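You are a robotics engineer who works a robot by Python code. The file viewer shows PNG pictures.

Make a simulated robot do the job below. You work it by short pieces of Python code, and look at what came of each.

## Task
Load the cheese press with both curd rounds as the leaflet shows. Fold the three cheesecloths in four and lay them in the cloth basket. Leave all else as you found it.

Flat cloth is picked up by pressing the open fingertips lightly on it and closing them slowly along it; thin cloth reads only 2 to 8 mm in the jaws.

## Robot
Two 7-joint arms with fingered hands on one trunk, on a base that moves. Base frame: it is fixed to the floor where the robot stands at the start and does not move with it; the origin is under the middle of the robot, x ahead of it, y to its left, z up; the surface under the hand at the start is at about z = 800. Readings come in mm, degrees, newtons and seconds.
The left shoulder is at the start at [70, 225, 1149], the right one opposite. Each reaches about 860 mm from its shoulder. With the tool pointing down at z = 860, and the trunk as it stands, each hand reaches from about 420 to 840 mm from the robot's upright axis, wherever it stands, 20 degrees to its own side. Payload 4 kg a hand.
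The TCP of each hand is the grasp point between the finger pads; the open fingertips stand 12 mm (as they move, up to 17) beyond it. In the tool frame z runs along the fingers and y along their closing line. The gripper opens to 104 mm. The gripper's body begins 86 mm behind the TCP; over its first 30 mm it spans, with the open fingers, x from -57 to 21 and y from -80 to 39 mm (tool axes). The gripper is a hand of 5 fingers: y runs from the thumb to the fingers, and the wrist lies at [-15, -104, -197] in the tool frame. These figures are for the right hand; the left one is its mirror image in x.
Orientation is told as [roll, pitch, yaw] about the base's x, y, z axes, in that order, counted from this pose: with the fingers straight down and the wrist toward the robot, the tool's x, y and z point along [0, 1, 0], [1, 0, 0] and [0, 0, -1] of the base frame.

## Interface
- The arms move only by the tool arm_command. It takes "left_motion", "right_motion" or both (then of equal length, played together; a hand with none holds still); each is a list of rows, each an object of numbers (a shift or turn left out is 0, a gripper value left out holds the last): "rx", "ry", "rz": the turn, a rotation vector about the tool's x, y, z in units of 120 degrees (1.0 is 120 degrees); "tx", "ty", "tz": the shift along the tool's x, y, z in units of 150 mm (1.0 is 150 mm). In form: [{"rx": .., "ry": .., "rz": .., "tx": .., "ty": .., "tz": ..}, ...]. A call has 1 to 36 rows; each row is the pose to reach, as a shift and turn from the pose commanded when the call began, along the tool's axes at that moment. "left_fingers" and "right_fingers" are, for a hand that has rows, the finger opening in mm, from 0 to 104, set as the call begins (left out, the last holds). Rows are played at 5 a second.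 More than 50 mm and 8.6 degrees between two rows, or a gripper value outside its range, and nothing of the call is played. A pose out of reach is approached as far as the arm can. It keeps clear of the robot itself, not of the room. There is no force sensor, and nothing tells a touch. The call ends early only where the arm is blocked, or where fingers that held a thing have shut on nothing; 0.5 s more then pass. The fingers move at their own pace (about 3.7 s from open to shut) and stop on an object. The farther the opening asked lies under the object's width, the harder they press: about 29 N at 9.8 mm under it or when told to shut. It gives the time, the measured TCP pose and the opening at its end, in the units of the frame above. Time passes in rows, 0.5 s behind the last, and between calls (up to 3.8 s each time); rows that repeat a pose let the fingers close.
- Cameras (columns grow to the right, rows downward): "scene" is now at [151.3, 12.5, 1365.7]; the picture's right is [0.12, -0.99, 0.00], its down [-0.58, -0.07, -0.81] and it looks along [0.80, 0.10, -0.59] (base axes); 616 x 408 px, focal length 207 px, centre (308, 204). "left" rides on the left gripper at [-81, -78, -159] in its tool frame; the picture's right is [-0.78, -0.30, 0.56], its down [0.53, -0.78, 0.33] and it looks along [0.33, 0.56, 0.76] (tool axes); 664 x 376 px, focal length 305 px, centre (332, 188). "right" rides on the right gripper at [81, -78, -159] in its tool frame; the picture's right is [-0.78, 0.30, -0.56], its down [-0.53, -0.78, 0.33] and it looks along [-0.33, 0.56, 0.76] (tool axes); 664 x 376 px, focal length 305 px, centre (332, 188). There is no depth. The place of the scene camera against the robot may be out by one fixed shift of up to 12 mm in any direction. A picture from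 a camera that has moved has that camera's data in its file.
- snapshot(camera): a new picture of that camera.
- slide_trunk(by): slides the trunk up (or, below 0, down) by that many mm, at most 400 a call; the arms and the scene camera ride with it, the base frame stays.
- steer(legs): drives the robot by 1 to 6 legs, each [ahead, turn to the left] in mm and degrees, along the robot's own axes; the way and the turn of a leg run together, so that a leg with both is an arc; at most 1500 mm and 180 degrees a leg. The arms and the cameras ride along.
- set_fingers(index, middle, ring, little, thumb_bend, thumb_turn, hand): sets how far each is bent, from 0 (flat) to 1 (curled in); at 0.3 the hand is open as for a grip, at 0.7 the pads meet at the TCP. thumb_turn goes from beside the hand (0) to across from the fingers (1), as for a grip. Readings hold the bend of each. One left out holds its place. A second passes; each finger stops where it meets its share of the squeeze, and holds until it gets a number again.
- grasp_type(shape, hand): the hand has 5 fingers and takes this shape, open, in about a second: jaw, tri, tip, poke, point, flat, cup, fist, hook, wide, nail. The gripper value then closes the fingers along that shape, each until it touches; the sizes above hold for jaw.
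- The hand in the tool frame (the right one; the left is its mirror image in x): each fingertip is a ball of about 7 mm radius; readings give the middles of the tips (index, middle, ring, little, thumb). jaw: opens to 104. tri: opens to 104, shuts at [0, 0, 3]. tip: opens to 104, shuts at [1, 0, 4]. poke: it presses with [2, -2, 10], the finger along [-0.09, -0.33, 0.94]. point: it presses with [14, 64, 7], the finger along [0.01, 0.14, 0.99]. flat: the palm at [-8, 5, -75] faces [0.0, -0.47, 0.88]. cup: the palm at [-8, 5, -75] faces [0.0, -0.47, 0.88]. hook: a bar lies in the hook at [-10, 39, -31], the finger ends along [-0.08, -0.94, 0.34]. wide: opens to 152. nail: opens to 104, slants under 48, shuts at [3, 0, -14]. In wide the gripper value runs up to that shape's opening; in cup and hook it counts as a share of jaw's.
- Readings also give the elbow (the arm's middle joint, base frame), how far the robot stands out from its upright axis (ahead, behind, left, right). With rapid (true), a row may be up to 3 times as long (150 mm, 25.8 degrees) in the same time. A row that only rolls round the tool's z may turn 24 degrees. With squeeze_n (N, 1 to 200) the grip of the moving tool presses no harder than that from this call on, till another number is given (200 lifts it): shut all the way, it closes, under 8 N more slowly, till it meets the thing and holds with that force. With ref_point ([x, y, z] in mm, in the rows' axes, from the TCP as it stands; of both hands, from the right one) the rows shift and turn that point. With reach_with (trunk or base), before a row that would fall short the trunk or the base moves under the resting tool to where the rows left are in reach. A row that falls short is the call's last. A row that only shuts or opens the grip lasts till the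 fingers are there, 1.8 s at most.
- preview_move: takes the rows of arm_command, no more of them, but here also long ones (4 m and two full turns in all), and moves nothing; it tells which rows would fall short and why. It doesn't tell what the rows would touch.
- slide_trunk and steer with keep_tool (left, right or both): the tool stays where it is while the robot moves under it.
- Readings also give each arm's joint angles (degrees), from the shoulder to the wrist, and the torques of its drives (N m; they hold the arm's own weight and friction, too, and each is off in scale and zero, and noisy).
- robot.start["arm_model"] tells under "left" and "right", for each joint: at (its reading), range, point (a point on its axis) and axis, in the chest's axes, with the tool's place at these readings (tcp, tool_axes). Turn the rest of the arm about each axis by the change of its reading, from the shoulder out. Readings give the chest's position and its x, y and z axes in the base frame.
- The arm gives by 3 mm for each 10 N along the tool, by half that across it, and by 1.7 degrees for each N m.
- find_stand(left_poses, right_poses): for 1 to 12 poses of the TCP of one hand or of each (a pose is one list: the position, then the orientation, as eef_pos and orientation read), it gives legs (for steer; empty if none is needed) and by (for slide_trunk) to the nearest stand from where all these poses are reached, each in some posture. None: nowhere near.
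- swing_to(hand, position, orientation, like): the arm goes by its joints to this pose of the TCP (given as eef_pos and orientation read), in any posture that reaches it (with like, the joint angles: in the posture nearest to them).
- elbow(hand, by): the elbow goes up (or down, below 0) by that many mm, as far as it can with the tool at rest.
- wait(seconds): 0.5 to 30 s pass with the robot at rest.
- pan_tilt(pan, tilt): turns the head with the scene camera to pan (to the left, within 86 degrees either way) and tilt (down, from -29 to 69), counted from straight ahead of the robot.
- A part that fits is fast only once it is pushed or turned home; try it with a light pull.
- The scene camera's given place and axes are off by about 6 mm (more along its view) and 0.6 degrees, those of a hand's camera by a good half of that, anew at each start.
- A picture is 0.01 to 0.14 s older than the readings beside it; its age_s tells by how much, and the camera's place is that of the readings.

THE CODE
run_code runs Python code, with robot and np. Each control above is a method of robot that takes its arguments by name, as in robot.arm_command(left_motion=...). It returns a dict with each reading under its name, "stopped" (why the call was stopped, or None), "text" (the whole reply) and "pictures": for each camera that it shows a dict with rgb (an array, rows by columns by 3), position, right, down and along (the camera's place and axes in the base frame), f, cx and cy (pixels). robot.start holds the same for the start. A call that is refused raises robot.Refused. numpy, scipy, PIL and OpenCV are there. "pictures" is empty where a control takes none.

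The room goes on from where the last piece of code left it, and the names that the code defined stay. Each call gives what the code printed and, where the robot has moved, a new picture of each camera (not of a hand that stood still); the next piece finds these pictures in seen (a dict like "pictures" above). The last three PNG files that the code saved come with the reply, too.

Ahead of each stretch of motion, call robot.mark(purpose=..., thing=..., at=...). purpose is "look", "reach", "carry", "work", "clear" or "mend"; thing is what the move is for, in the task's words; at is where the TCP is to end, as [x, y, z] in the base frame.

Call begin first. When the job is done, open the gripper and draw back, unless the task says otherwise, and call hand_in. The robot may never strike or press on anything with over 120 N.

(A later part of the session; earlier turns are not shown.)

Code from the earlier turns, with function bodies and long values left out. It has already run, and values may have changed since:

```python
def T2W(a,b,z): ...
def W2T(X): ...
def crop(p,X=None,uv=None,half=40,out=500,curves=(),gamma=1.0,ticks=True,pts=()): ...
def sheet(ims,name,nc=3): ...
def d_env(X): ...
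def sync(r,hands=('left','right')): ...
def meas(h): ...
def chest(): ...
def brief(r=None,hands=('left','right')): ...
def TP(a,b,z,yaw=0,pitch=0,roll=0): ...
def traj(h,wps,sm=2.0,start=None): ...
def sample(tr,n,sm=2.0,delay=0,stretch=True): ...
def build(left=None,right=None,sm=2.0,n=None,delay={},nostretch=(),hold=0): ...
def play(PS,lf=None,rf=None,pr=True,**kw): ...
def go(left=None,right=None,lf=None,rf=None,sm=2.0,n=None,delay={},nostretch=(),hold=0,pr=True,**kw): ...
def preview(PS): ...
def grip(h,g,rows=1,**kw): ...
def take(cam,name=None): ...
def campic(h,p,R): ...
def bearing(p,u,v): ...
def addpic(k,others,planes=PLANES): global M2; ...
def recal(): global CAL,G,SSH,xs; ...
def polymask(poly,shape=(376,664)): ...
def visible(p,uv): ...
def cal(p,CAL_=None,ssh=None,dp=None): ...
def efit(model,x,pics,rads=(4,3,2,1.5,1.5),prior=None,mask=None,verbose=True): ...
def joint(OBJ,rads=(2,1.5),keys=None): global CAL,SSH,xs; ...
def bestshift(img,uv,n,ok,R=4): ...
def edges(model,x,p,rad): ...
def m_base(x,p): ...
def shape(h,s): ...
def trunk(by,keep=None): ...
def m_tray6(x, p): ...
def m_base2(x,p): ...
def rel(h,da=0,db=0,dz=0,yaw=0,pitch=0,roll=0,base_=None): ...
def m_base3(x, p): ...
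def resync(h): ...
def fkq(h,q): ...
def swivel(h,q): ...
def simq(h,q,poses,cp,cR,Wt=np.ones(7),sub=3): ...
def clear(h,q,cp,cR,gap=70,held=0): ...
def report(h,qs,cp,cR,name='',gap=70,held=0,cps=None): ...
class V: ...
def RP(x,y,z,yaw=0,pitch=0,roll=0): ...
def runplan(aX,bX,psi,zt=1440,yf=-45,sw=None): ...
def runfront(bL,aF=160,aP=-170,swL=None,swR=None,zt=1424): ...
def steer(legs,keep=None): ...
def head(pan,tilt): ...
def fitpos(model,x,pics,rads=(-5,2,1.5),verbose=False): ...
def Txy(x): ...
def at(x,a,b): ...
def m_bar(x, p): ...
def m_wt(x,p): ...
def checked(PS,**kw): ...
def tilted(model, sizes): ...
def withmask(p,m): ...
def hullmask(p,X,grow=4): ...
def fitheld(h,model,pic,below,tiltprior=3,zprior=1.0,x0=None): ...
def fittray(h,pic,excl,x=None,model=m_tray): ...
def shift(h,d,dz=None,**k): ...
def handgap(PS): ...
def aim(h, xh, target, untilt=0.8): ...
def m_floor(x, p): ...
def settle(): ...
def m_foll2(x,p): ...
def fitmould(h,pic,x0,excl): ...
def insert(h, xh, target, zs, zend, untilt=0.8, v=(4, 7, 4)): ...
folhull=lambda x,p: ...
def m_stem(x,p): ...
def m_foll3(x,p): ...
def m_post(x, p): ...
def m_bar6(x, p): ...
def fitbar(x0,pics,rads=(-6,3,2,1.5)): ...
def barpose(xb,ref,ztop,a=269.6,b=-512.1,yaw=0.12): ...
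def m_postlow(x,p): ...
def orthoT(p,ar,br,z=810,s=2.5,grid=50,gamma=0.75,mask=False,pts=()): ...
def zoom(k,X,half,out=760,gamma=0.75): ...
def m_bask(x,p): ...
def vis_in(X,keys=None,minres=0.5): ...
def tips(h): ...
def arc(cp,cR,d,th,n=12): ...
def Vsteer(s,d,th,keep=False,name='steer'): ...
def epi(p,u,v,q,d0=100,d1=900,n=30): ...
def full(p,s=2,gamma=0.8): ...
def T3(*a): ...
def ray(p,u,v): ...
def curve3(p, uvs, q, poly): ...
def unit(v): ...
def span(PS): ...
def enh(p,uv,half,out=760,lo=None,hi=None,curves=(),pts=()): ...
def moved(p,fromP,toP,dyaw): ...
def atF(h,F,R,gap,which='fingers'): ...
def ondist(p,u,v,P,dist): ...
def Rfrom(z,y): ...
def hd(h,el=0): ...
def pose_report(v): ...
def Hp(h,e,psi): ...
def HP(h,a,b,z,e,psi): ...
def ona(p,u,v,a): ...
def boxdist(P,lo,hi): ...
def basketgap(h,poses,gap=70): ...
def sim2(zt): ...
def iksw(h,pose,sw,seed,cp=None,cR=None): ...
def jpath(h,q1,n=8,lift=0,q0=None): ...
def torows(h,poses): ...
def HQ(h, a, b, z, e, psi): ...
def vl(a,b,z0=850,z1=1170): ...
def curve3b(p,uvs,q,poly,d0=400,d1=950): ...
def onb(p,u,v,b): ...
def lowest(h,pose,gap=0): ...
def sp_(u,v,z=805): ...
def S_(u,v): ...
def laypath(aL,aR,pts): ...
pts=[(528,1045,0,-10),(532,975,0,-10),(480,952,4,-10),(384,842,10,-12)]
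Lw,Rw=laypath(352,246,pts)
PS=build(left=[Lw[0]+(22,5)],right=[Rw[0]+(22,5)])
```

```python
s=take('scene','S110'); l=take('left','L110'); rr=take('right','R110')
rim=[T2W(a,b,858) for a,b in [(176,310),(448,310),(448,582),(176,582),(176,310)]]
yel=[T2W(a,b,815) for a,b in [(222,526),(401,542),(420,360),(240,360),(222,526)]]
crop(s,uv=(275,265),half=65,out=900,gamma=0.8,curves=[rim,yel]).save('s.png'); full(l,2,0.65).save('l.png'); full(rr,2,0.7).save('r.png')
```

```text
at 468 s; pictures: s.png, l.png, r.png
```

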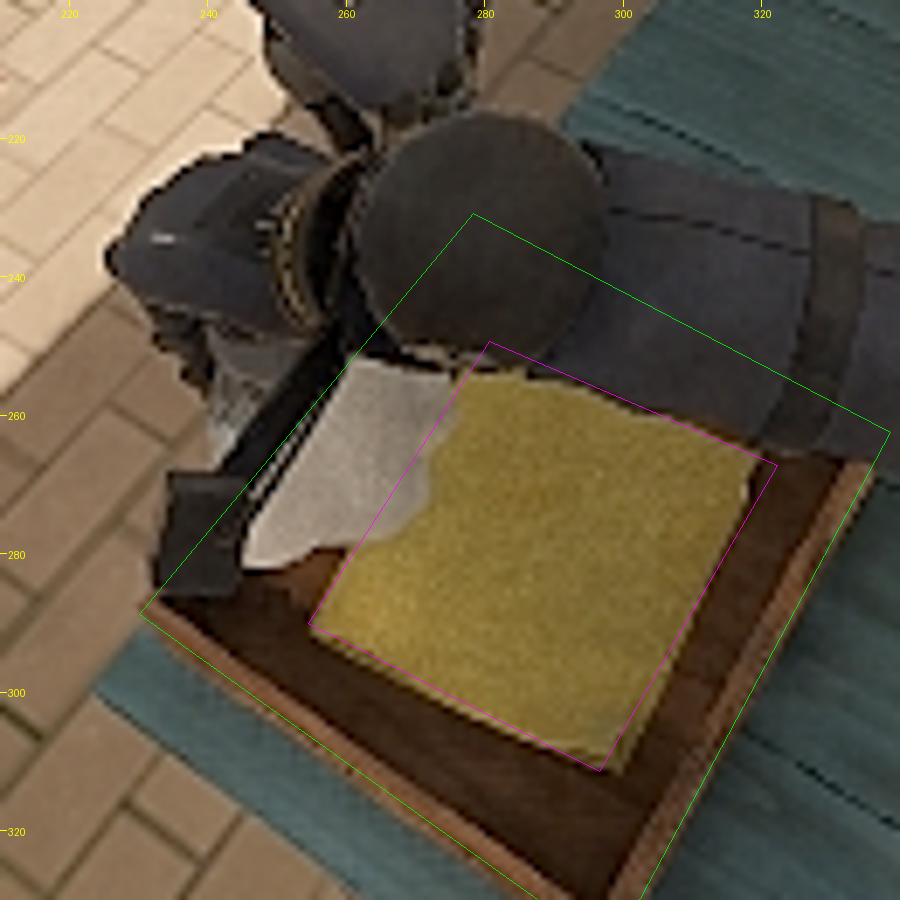

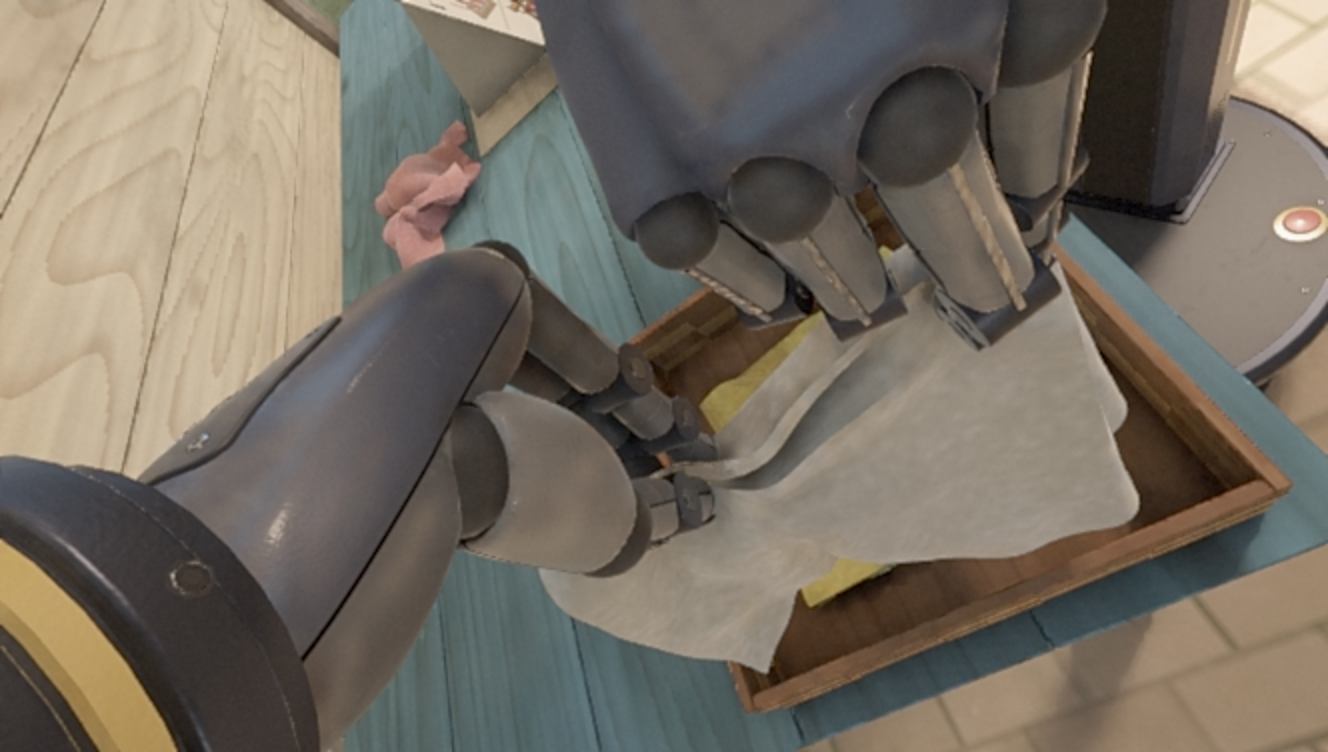

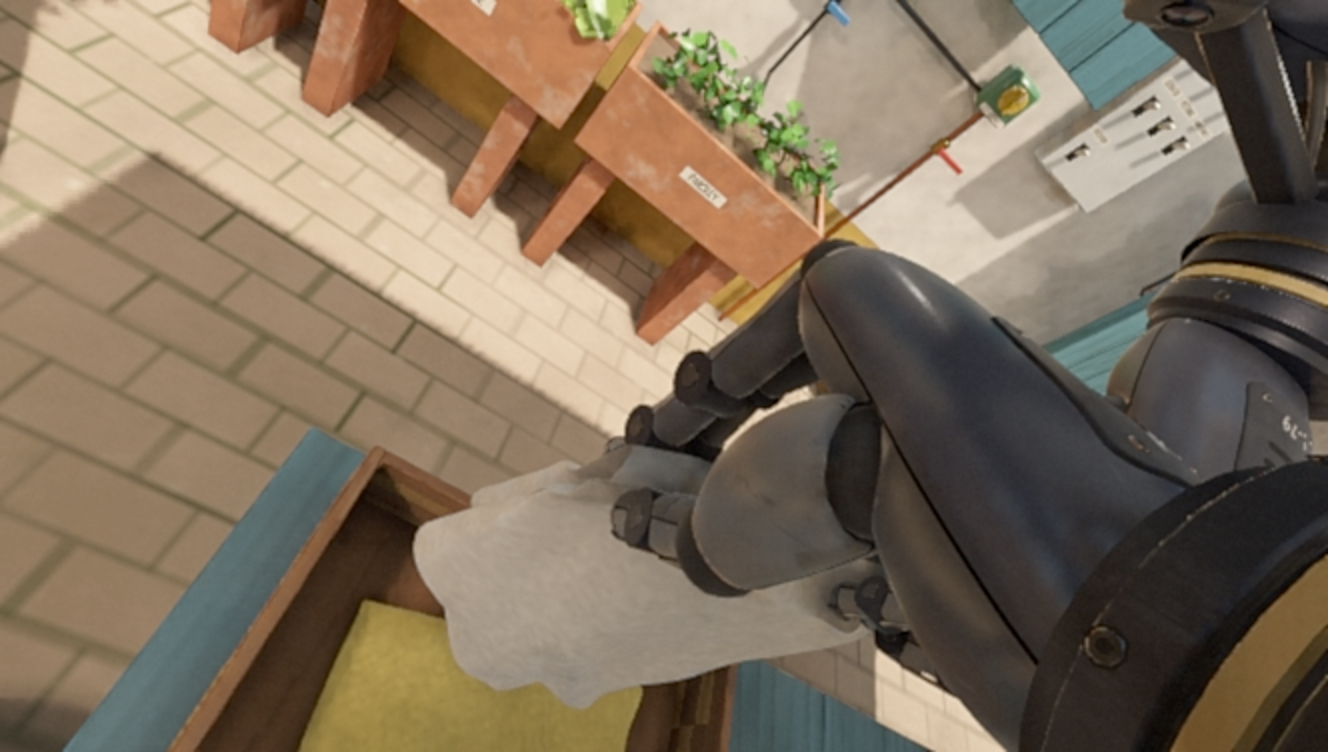

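```python
pts=[(532,978,0,-10),(478,954,4,-10),(382,842,10,-12)]
Lw,Rw=laypath(352,246,pts)
PS=build(left=[w+(20,5) for w in Lw],right=[w+(20,5) for w in Rw],sm=1.5)
print(len(PS['left']),span(PS),handgap(PS),basketgap('left',PS['left'],0),basketgap('right',PS['right'],0))
r_=checked(PS)
```

```text
16 [106. 106. 106. 106. 106. 106. 106. 106. 106. 106. 106. 106. 106. 106.
 106. 106.] 21.011325637794563 38.9 35.6
left(16)     arm leaf 581 post 757 | hand leaf 477 post 667 wall 543 | marg 27 J6 | L 527-550 | sw 65..69 end 65 [ 46  15 -79  69  78 -65 -75]
right(16)    arm leaf 176 post 252 | hand leaf 404 post 534 wall 649 | marg 29 J2 | L 428-457 | sw 49..50 end 50 [ 23  28 -79 100   8 -31  26]
t 471.8 chest [-58.3, 148.5, 1371.7] hd 43.40
left T [352.  383.4 841.9] oriT [  0.2   9.6 -90. ] err [-0.  -0.6 -0.1] gap 0.0 q [ 47  15 -80  69  79 -64 -75] elbT [  93  564 1152]
right T [246.1 380.8 842.3] oriT [ -0.2 -11.9  90. ] err [0.1 0.8 0.3] gap 0.0 q [ 23  28 -80 100   7 -32  27] elbT [ 324  -56 1095]
at 472 s; pictures: scene, right, left
```

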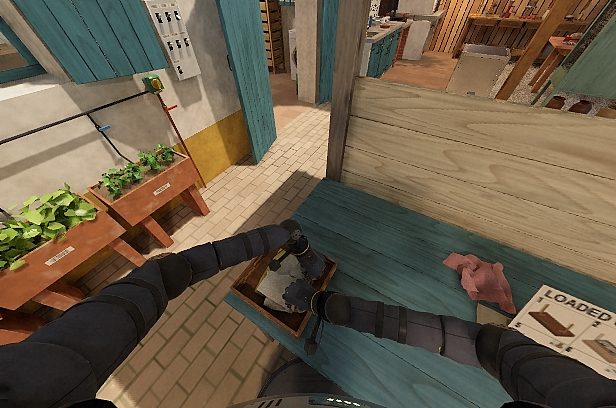

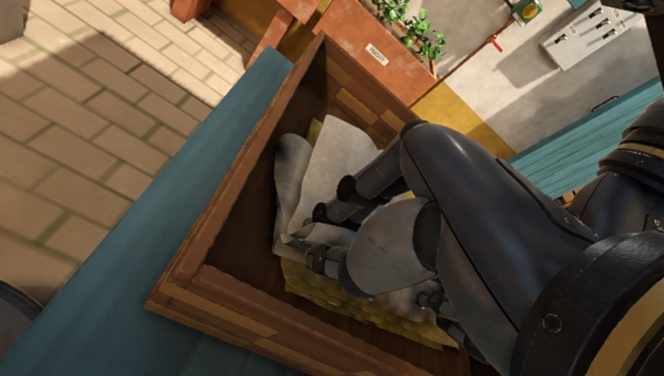

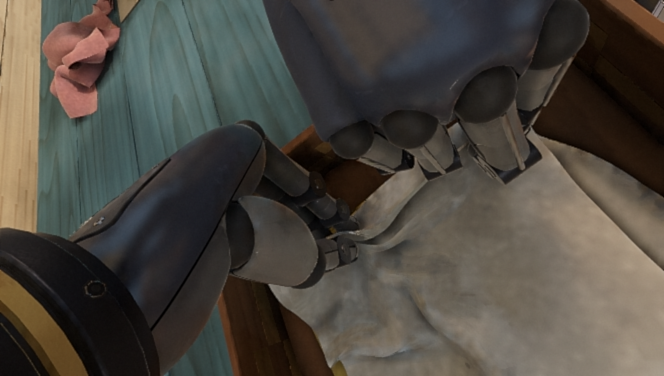

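```python
s=take('scene','S111'); l=take('left','L111'); rr=take('right','R111')
crop(s,uv=(280,275),half=65,out=900,gamma=0.8,curves=[rim]).save('s.png'); full(l,2,0.65).save('l.png'); full(rr,2,0.7).save('r.png')
```

```text
at 472 s; pictures: s.png, l.png, r.png
```

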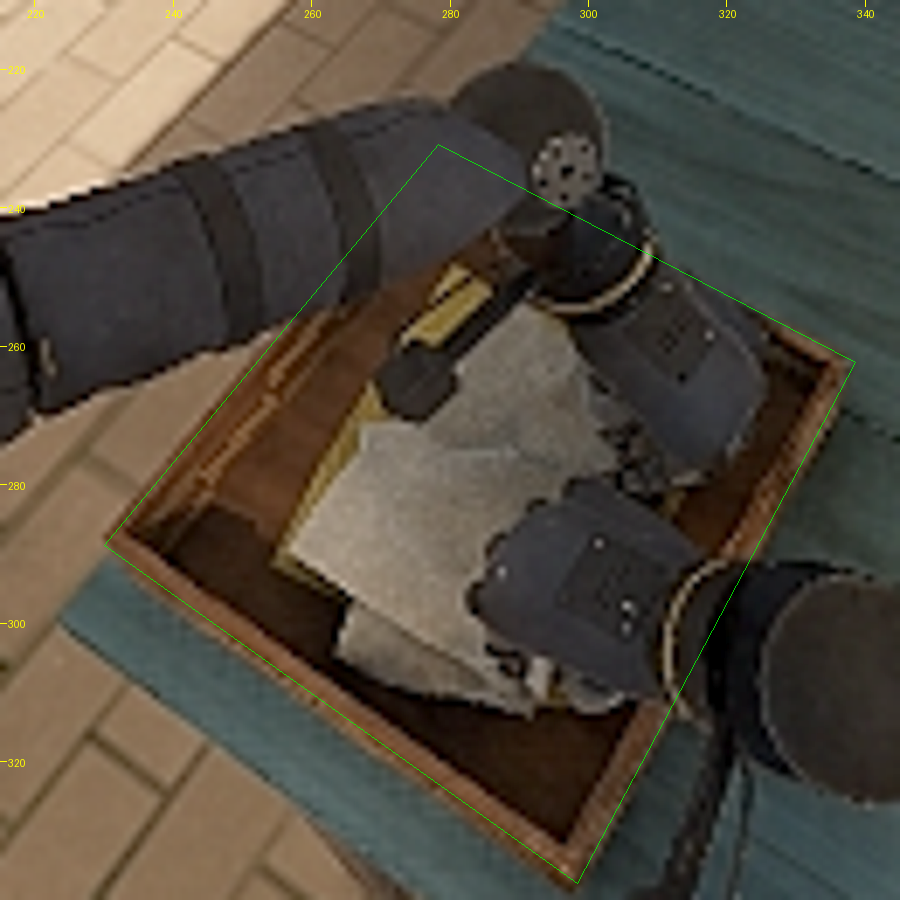

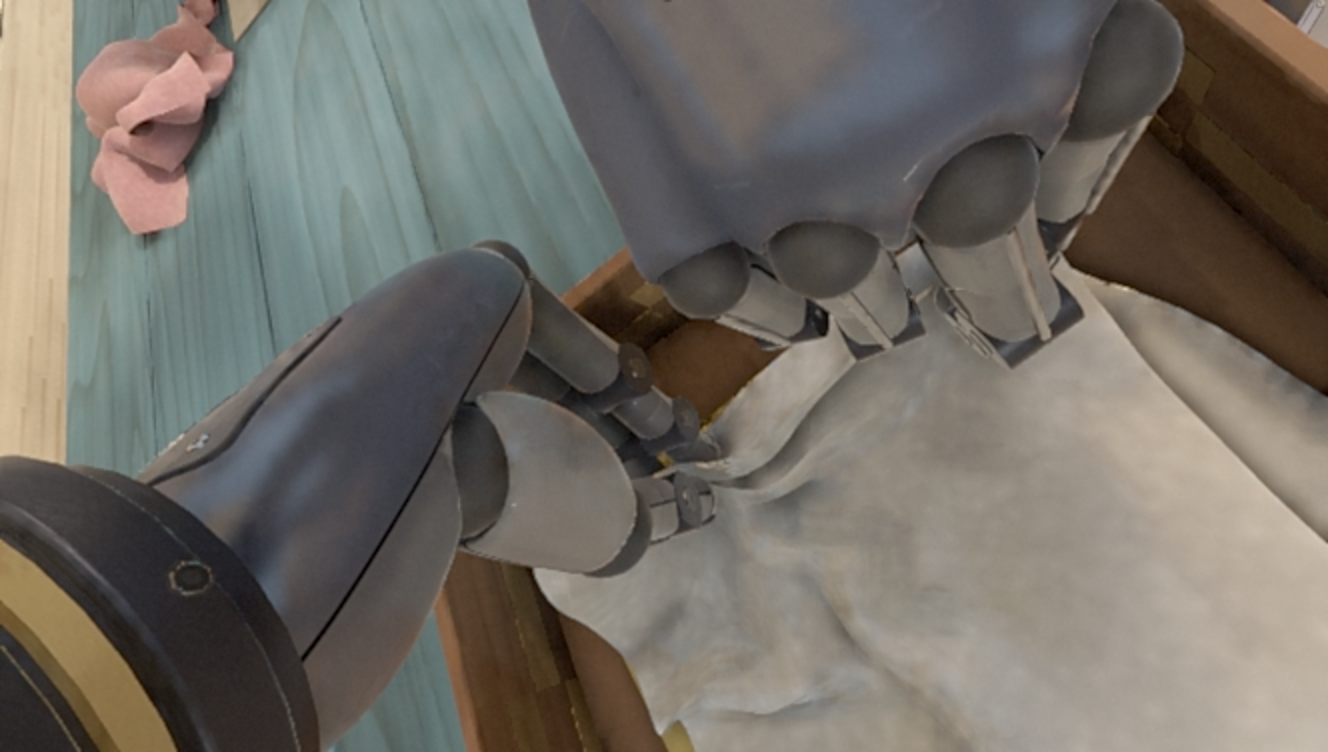

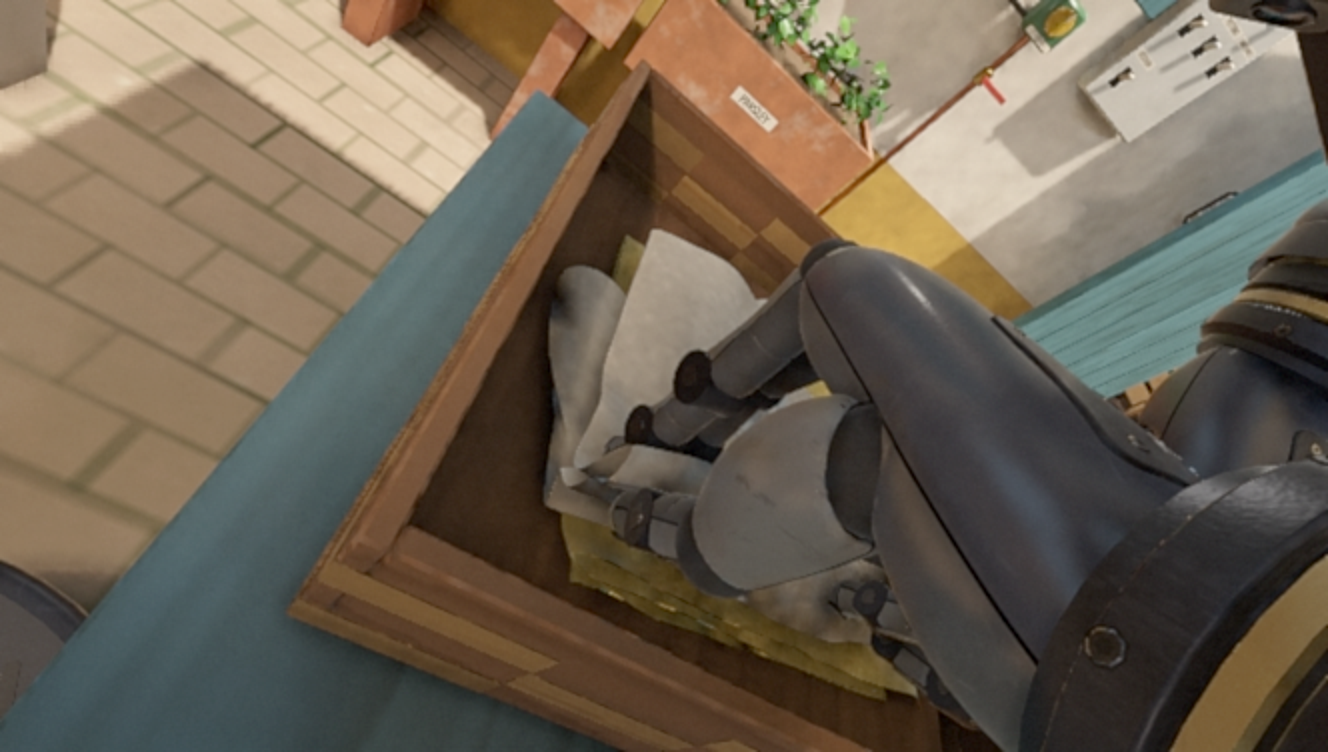

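```python
full(rr,7,0.55).crop((255*7,100*7,400*7,270*7)).save('r.png')
a_=orthoT(s,(160,460),(300,600),z=825,s=3,gamma=0.65); b_=orthoT(rr,(160,460),(300,600),z=825,s=3,gamma=0.6); c_=orthoT(l,(160,460),(300,600),z=825,s=3,gamma=0.6)
sheet([a_,b_,c_],'a.png',2)
def S_(u,v): return (s,215+u*130/900,210+v*130/900)
print(T3(S_(290,553),(rr,327,115)),T3(S_(337,655),(rr,281,138)),T3(S_(355,600),(rr,303,137)))
```

```text
(array([223.86, 512.25, 832.63]), np.float64(0.3)) (array([199.65, 467.24, 815.53]), np.float64(0.9)) (array([218.31, 472.86, 825.73]), np.float64(5.2))
at 472 s; pictures: r.png, a.png
```

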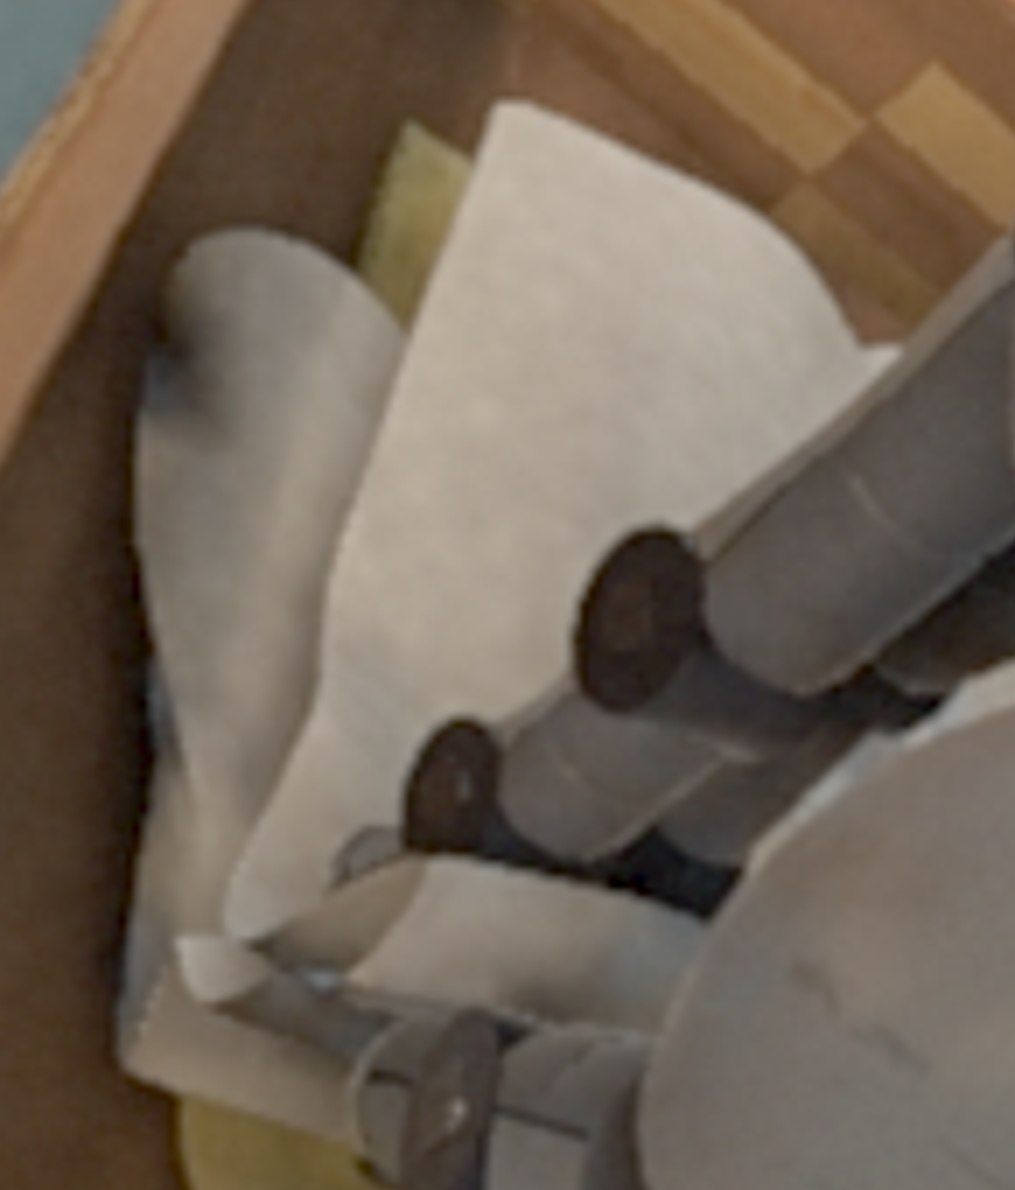

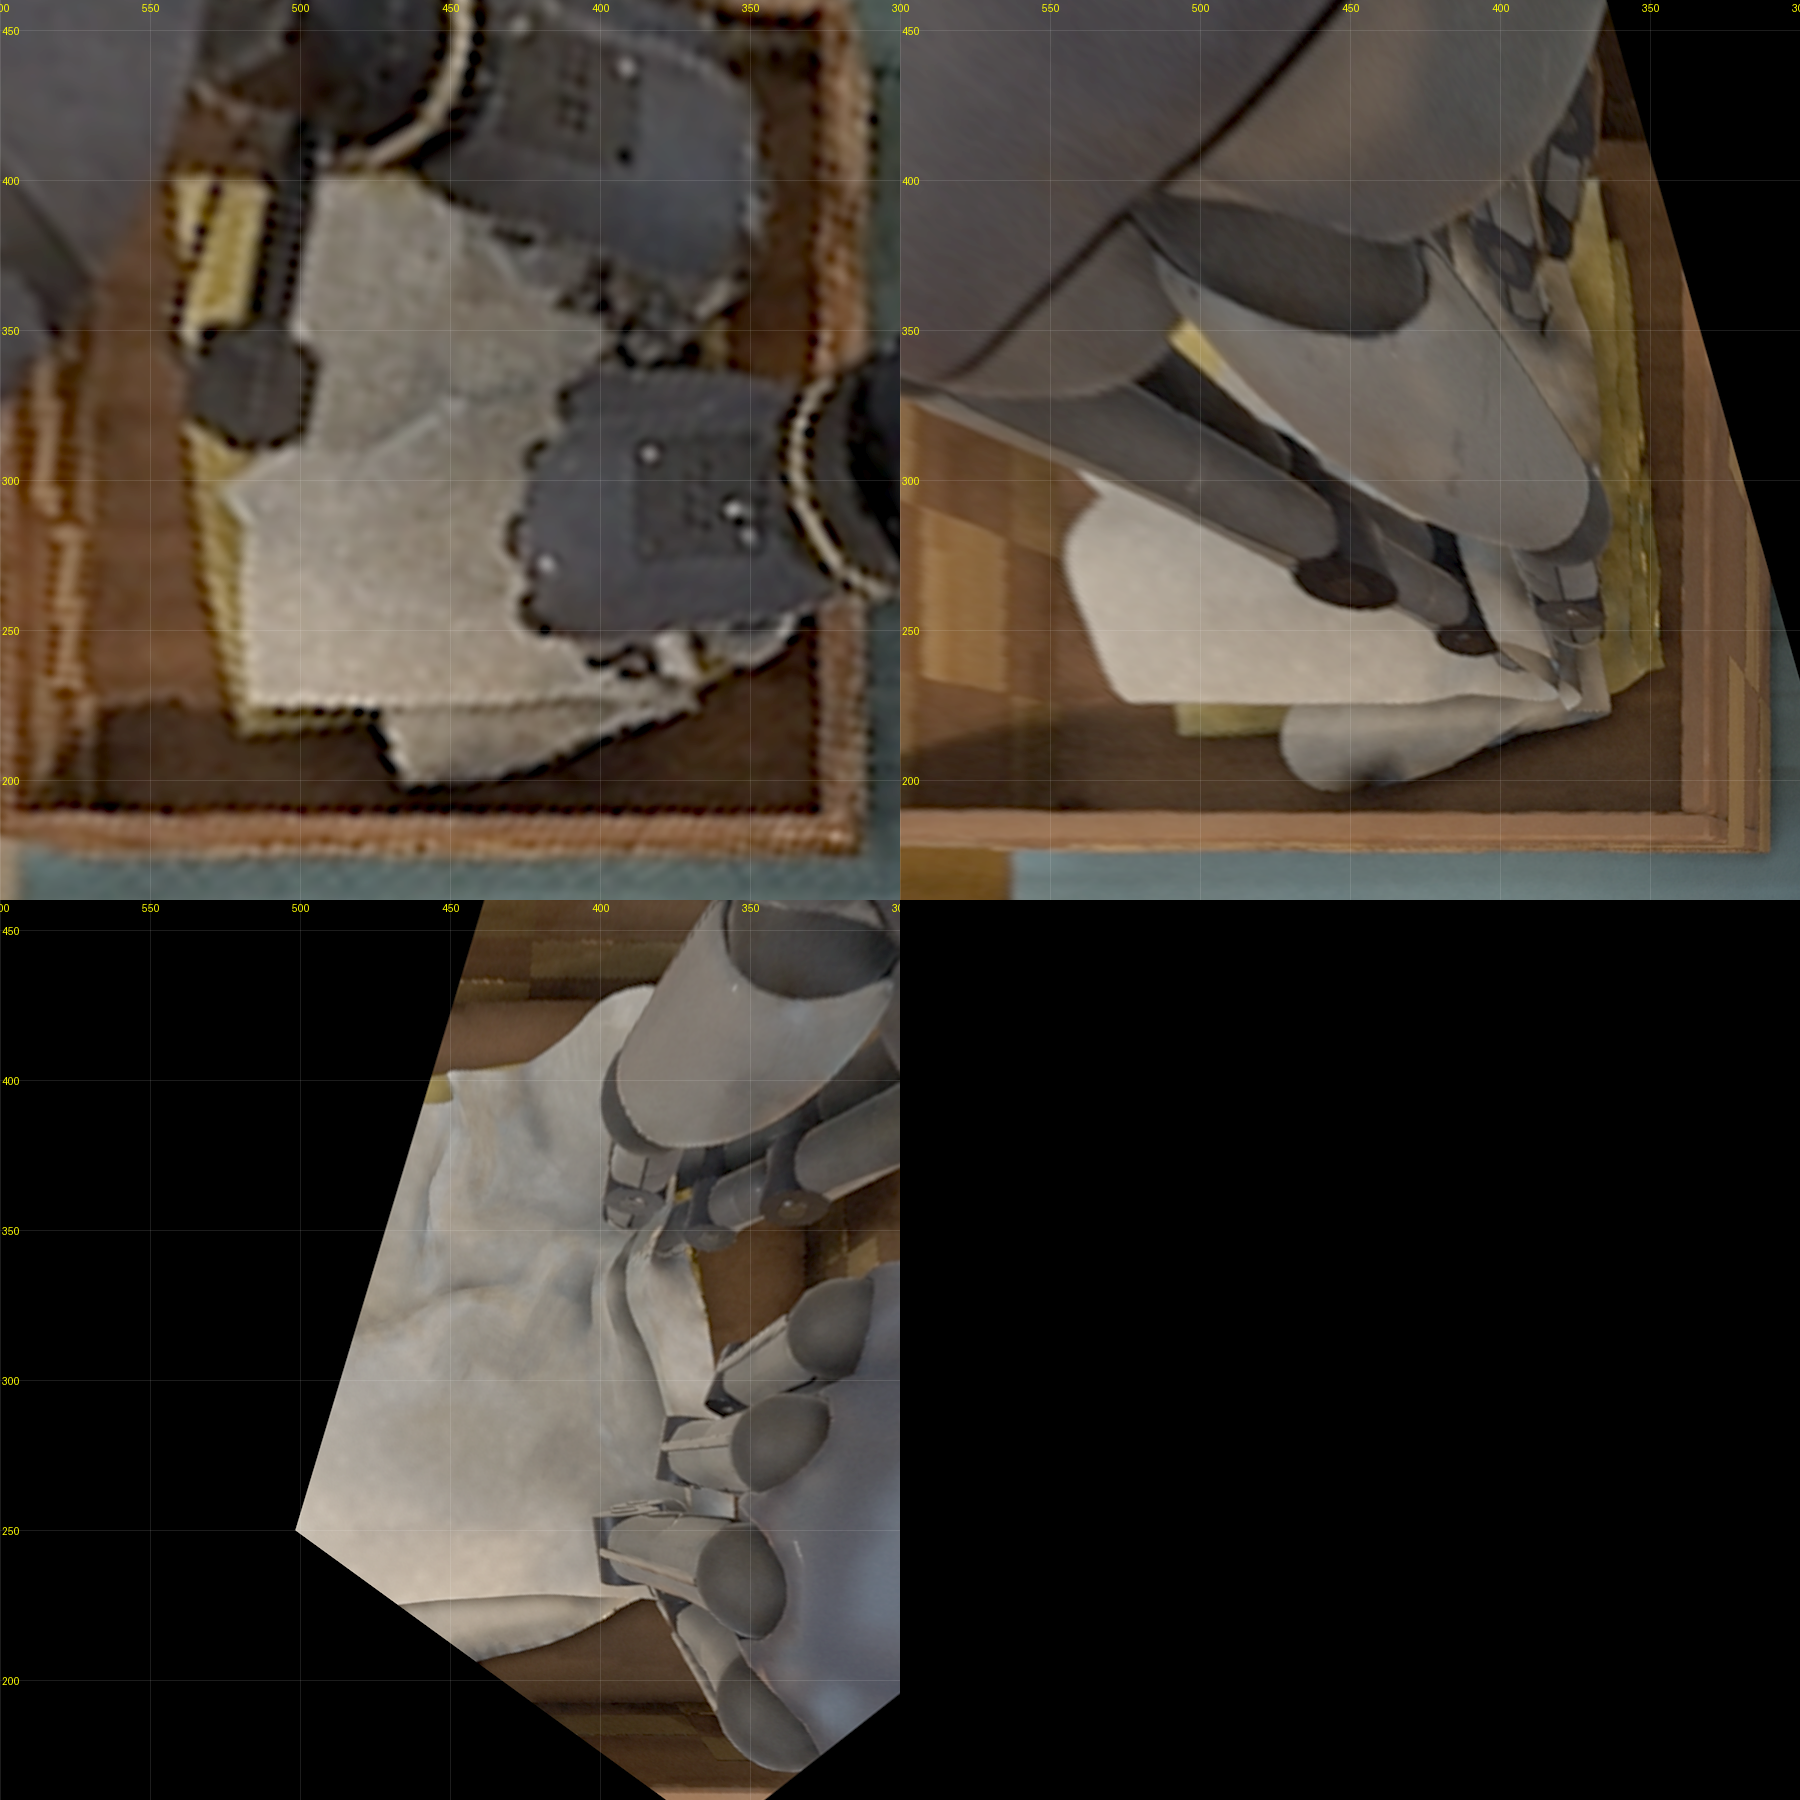

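```python
up=[(420,905,6,-12),(455,985,2,-10),(520,1048,0,-10),(612,1048,0,-10)]
dn=[(616,992,0,-10),(530,975,2,-10),(470,935,5,-10),(378,843,10,-12)]
Lu,Ru=laypath(356,250,up); Ld,Rd=laypath(356,250,dn)
for h,w,w2 in(('left',Lu,Ld),('right',Ru,Rd)):
    v=V(h); v.go(w,h+' up'); pose_report(v); v.go(w2[:1],h+' dn'); v.go(w2[1:],h+' lay'); pose_report(v)
```

```text
left up (10) arm leaf 592 post 767 | hand leaf 483 post 673 wall 539 | marg 21 J6 | L 515-572 | sw 66..69 end 69 [ 65  33 -64  61 103 -94 -96]
      elbow [  66.  661. 1257.] wrist [ 371.  718. 1245.]
left dn (4)  arm leaf 827 post 837 | hand leaf 725 post 907 wall 539 | marg 21 J6 | L 574-589 | sw 69..70 end 70 [  61   30  -65   53  101  -90 -103]
left lay (9) arm leaf 577 post 754 | hand leaf 472 post 663 wall 539 | marg 25 J6 | L 534-583 | sw 65..70 end 65 [ 47  14 -80  68  78 -64 -74]
      elbow [  98.  560. 1152.] wrist [ 371.  449. 1055.]
right up (10) arm leaf 176 post 258 | hand leaf 413 post 541 wall 645 | marg 17 J2 | L 401-508 | sw 50..51 end 50 [ 52  -6 -74  82  33 -57  22]
      elbow [ 349.  178. 1176.] wrist [ 265.  473. 1224.]
right dn (4) arm leaf 348 post 451 | hand leaf 653 post 792 wall 645 | marg 16 J2 | L 511-531 | sw 49..50 end 49 [ 48  -7 -76  75  30 -49  20]
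right lay (9) arm leaf 173 post 250 | hand leaf 399 post 530 wall 645 | marg 18 J2 | L 433-521 | sw 49..52 end 52 [ 23  29 -79 100   8 -31  26]
      elbow [ 326.  -60. 1098.] wrist [ 265.  233. 1014.]
at 472 s; pictures: none, as the robot has not moved
```

```python
robot.mark(purpose='mend',thing='white cheesecloth: lift it, its lower half curled under, and lay it again',at=[float(x) for x in T2W(356,614,1048)])
PS=build(left=[w+(24,5) for w in Lu],right=[w+(24,5) for w in Ru],sm=2)
print(len(PS['left']),span(PS),handgap(PS))
r_=checked(PS)
```

```text
17 [106. 106. 106. 106. 106. 106. 106. 106. 106. 106. 106. 106. 106. 106.
 106. 106. 106.] 21.011325637794535
left(17)     arm leaf 586 post 762 | hand leaf 480 post 670 wall 539 | marg 21 J6 | L 515-572 | sw 66..69 end 69 [ 65  33 -64  61 103 -94 -96]
right(17)    arm leaf 176 post 256 | hand leaf 408 post 537 wall 645 | marg 17 J2 | L 398-508 | sw 50..51 end 50 [ 52  -6 -74  82  33 -57  22]
t 476.0 chest [-58.4, 148.6, 1370.7] hd 43.40
left T [ 355.4  614.3 1048. ] oriT [  0.1  -0.3 -90. ] err [-0.6  0.3  0. ] gap 0.0 q [ 64  32 -63  61 102 -94 -96] elbT [  65  661 1254]
right T [ 250.1  610.8 1048.1] oriT [ 0.2 -9.9 89.9] err [0.1 0.8 0.1] gap 0.0 q [ 58  -4 -80  82  36 -54  28] elbT [ 368  181 1200]
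at 476 s; pictures: scene, right, left
```

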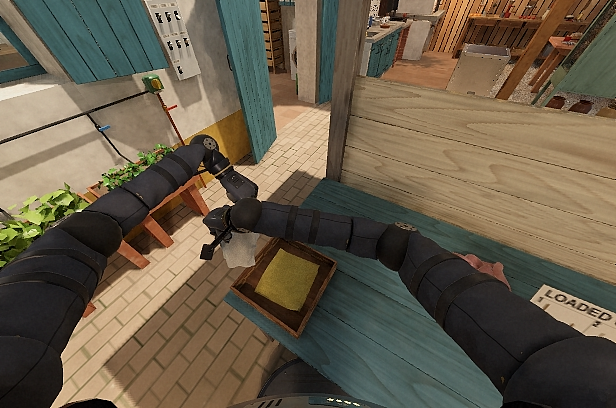

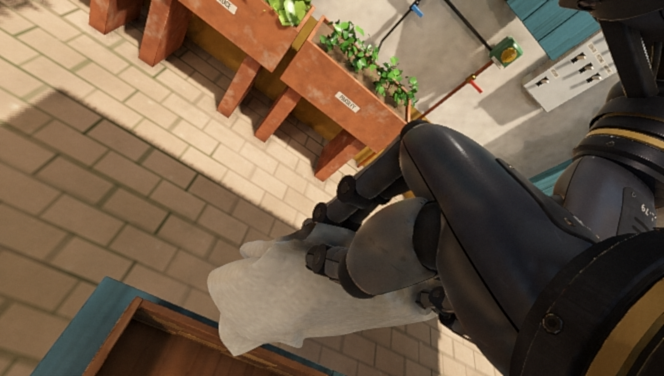

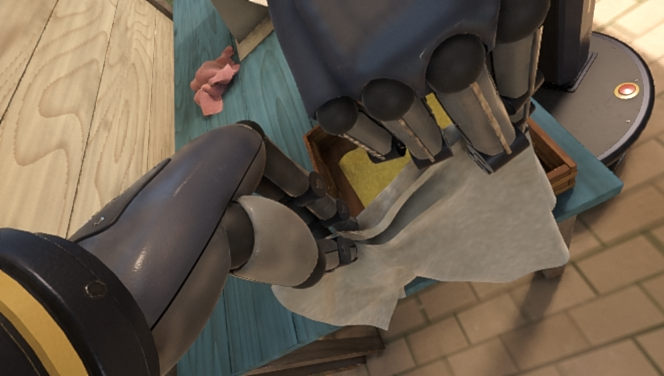

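```python
s=take('scene','S112'); l=take('left','L112'); rr=take('right','R112')
crop(s,uv=(270,265),half=70,out=900,gamma=0.8,curves=[rim,yel]).save('s.png'); full(l,2,0.65).save('l.png'); full(rr,2,0.7).save('r.png')
```

```text
at 477 s; pictures: s.png, l.png, r.png
```

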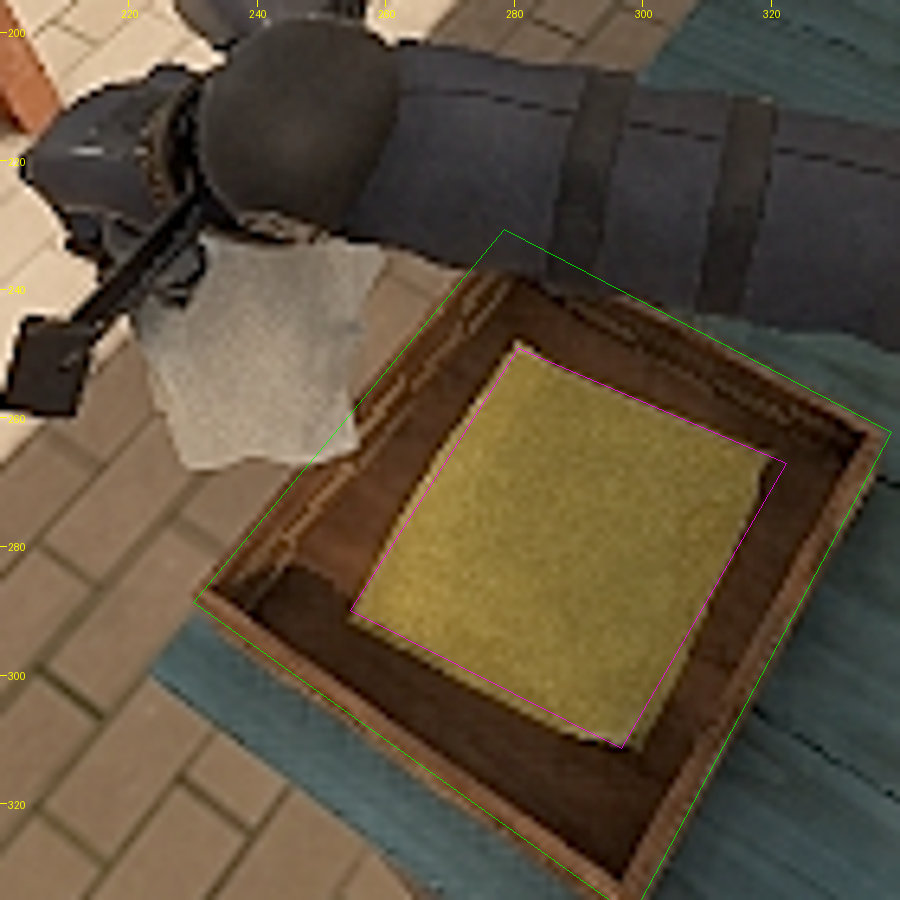

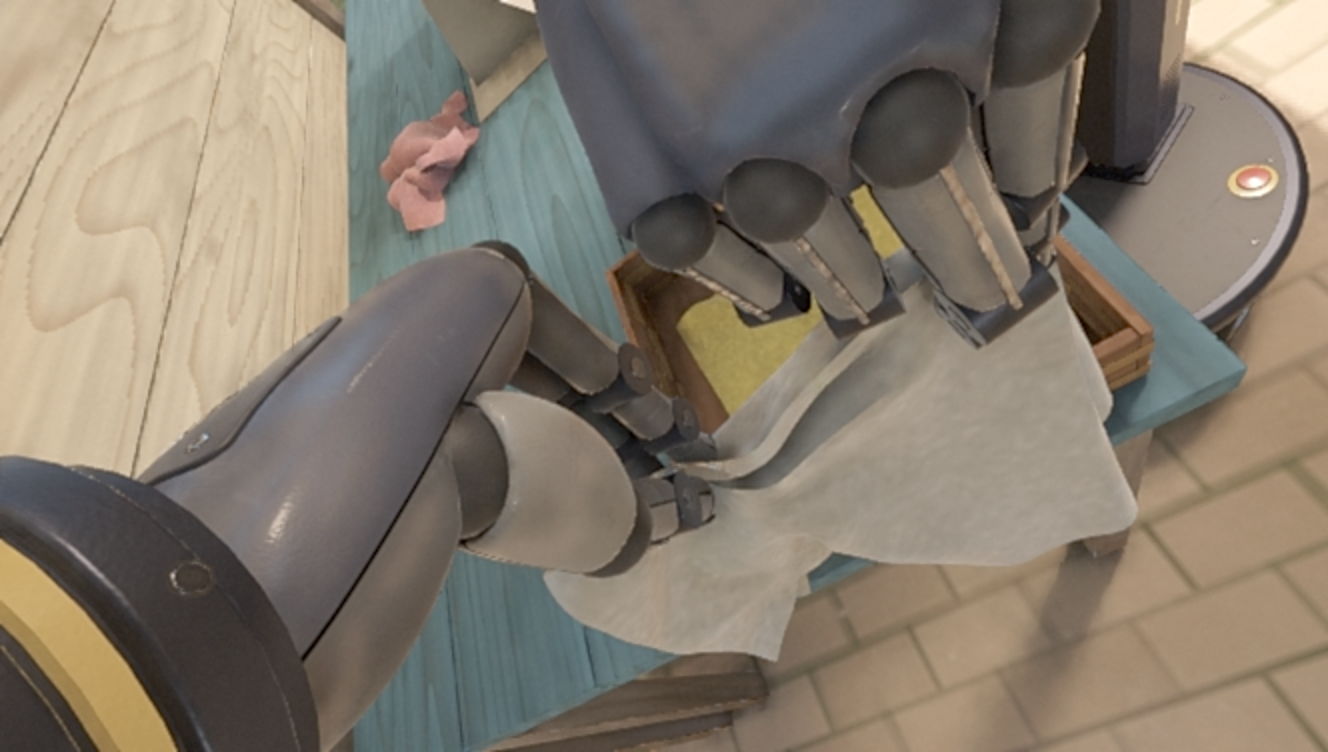

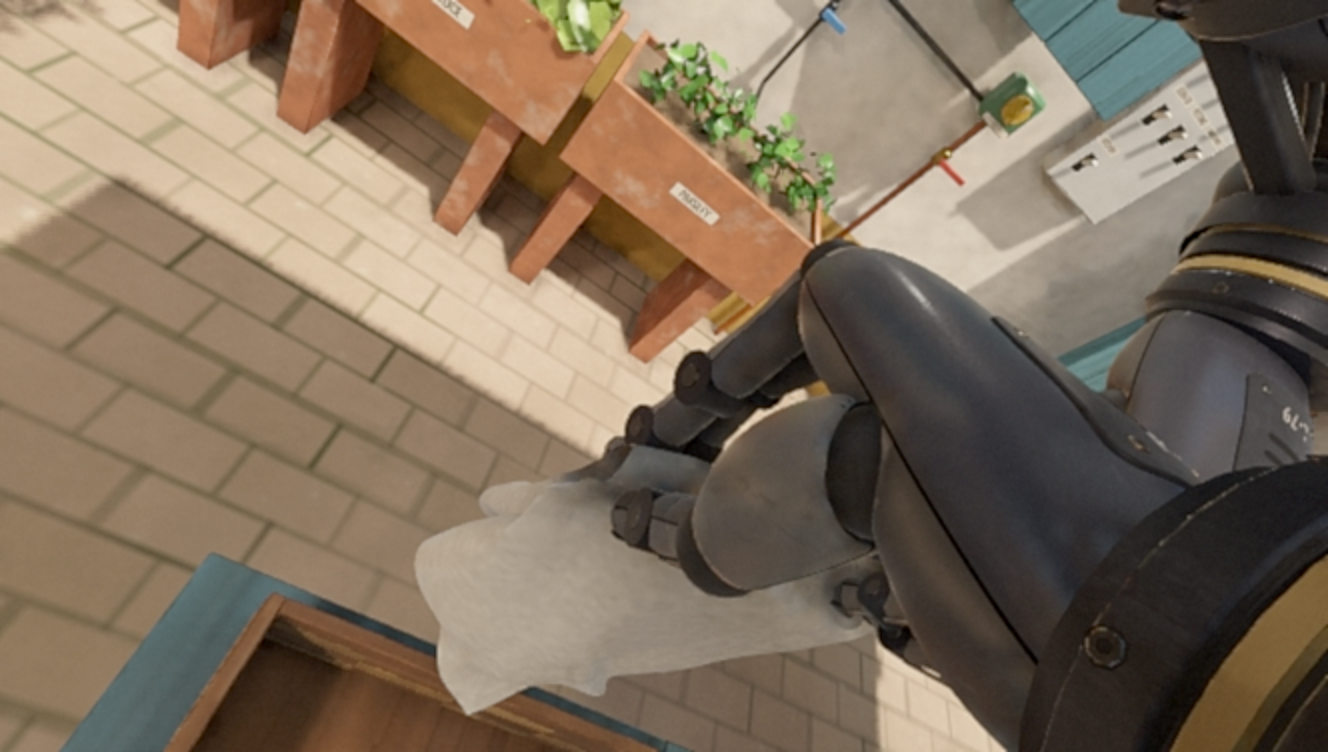

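```python
def S_(u,v): return (s,200+u*140/900,195+v*140/900)
print('crest',T3(S_(358,450),(rr,236,357)))
print('near corner',T3(S_(190,468),(rr,210,275)))
print('second',T3(S_(385,250),(rr,301,347)))
print('left near',T3((l,567,258),(rr,242,248)))
for bb in (640,650):
    Ld,Rd=laypath(356,250,[(bb,1030,0,-10),(bb,990,0,-10)])
    for h,w in(('left',Ld),('right',Rd)):
        v=V(h); v.go(w,h+' dn')
```

```text
crest (array([291.29, 572.2 , 842.62]), np.float64(2.3))
near corner (array([223.49, 620.37, 887.35]), np.float64(0.4))
second (array([359.63, 601.7 , 895.32]), np.float64(20.2))
left near (array([240.64, 658.98, 890.91]), np.float64(0.2))
left dn (4)  arm leaf 827 post 836 | hand leaf 734 post 915 wall 538 | marg 20 J6 | L 578-604 | sw 68..69 end 69 [  63   28  -64   46  100  -93 -108]
right dn (4) arm leaf 358 post 461 | hand leaf 669 post 808 wall 644 | marg 13 J2 | L 518-553 | sw 58..59 end 58 [ 55 -10 -83  68  35 -44  24]
left dn (4)  arm leaf 827 post 836 | hand leaf 736 post 917 wall 538 | marg 20 J6 | L 579-610 | sw 68..69 end 69 [  63   27  -65   43  100  -94 -110]
right dn (4) arm leaf 360 post 461 | hand leaf 671 post 811 wall 644 | marg 11 J2 | L 519-562 | sw 58..59 end 58 [ 55 -12 -82  65  36 -43  23]
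at 477 s; pictures: none, as the robot has not moved
```

```python
robot.mark(purpose='carry',thing='white cheesecloth, folded in four: draw it in over the rim and lay it in the basket',at=[float(x) for x in T2W(356,380,843)])
dn=[(650,1044,0,-10),(652,992,0,-10),(560,982,1,-10),(478,940,5,-10),(410,872,8,-11),(376,843,10,-12)]
Ld,Rd=laypath(356,250,dn)
PS=build(left=[w+(19,5) for w in Ld],right=[w+(19,5) for w in Rd],sm=1.3)
print(len(PS['left']),handgap(PS),basketgap('left',PS['left'],0),basketgap('right',PS['right'],0))
print([tuple(W2T(p)[1:].round().astype(int).tolist()) for p,R in PS['left']])
r_=checked(PS)
```

```text
24 21.011325637794585 35.4 31.1
[(621, 1047), (639, 1045), (651, 1038), (653, 1021), (653, 1003), (646, 992), (628, 989), (610, 987), (592, 985), (573, 983), (556, 979), (540, 971), (523, 962), (507, 954), (491, 946), (476, 935), (463, 923), (450, 910), (437, 897), (424, 884), (411, 871), (397, 859), (384, 848), (378, 843)]
left(24)     arm leaf 575 post 752 | hand leaf 470 post 661 wall 538 | marg 18 J6 | L 534-607 | sw 64..69 end 64 [ 46  14 -79  68  77 -65 -74]
right(24)    arm leaf 166 post 263 | hand leaf 398 post 528 wall 644 | marg 11 J2 | L 434-558 | sw 57..59 end 58 [ 28  30 -86 101   4 -31  35]
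t 481.8 chest [-58.2, 148.5, 1371.6] hd 43.41
left T [355.7 377.9 842.9] oriT [  0.    9.9 -90. ] err [-0.3 -0.1 -0.1] gap 0.0 q [ 46  14 -79  68  77 -65 -74] elbT [  97  558 1150]
right T [250.1 374.4 843.2] oriT [ -0.1 -11.8  90. ] err [0.1 0.4 0.2] gap 0.0 q [ 31  30 -89 100   2 -31  41] elbT [ 355  -48 1116]
at 482 s; pictures: scene, right, left
```

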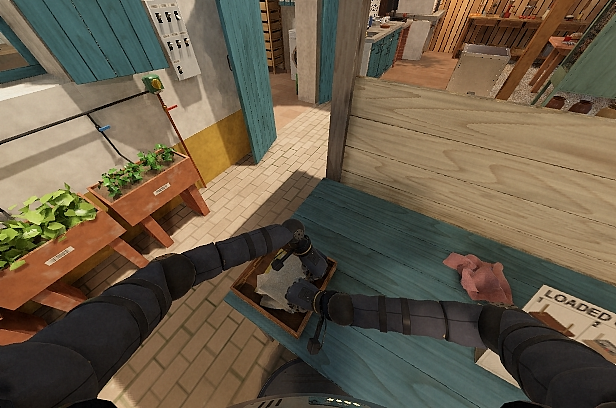

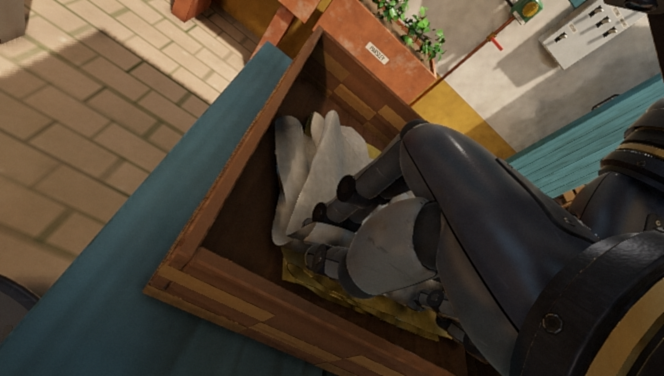

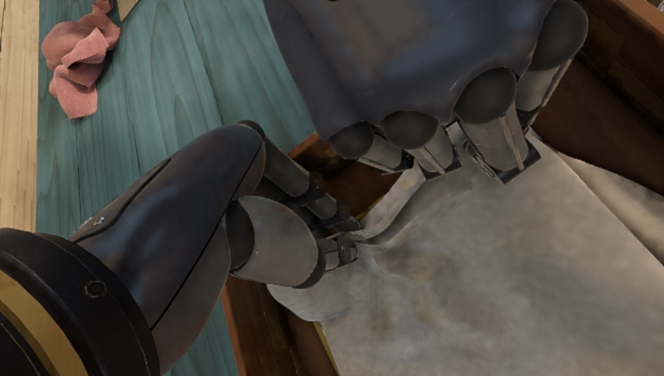

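```python
s=take('scene','S113'); l=take('left','L113'); rr=take('right','R113')
full(rr,2,0.6).save('r.png')
a_=orthoT(s,(160,460),(300,600),z=825,s=3,gamma=0.65); c_=orthoT(l,(160,460),(300,600),z=825,s=3,gamma=0.6)
sheet([a_,c_],'a.png',2)
```

```text
at 482 s; pictures: r.png, a.png
```

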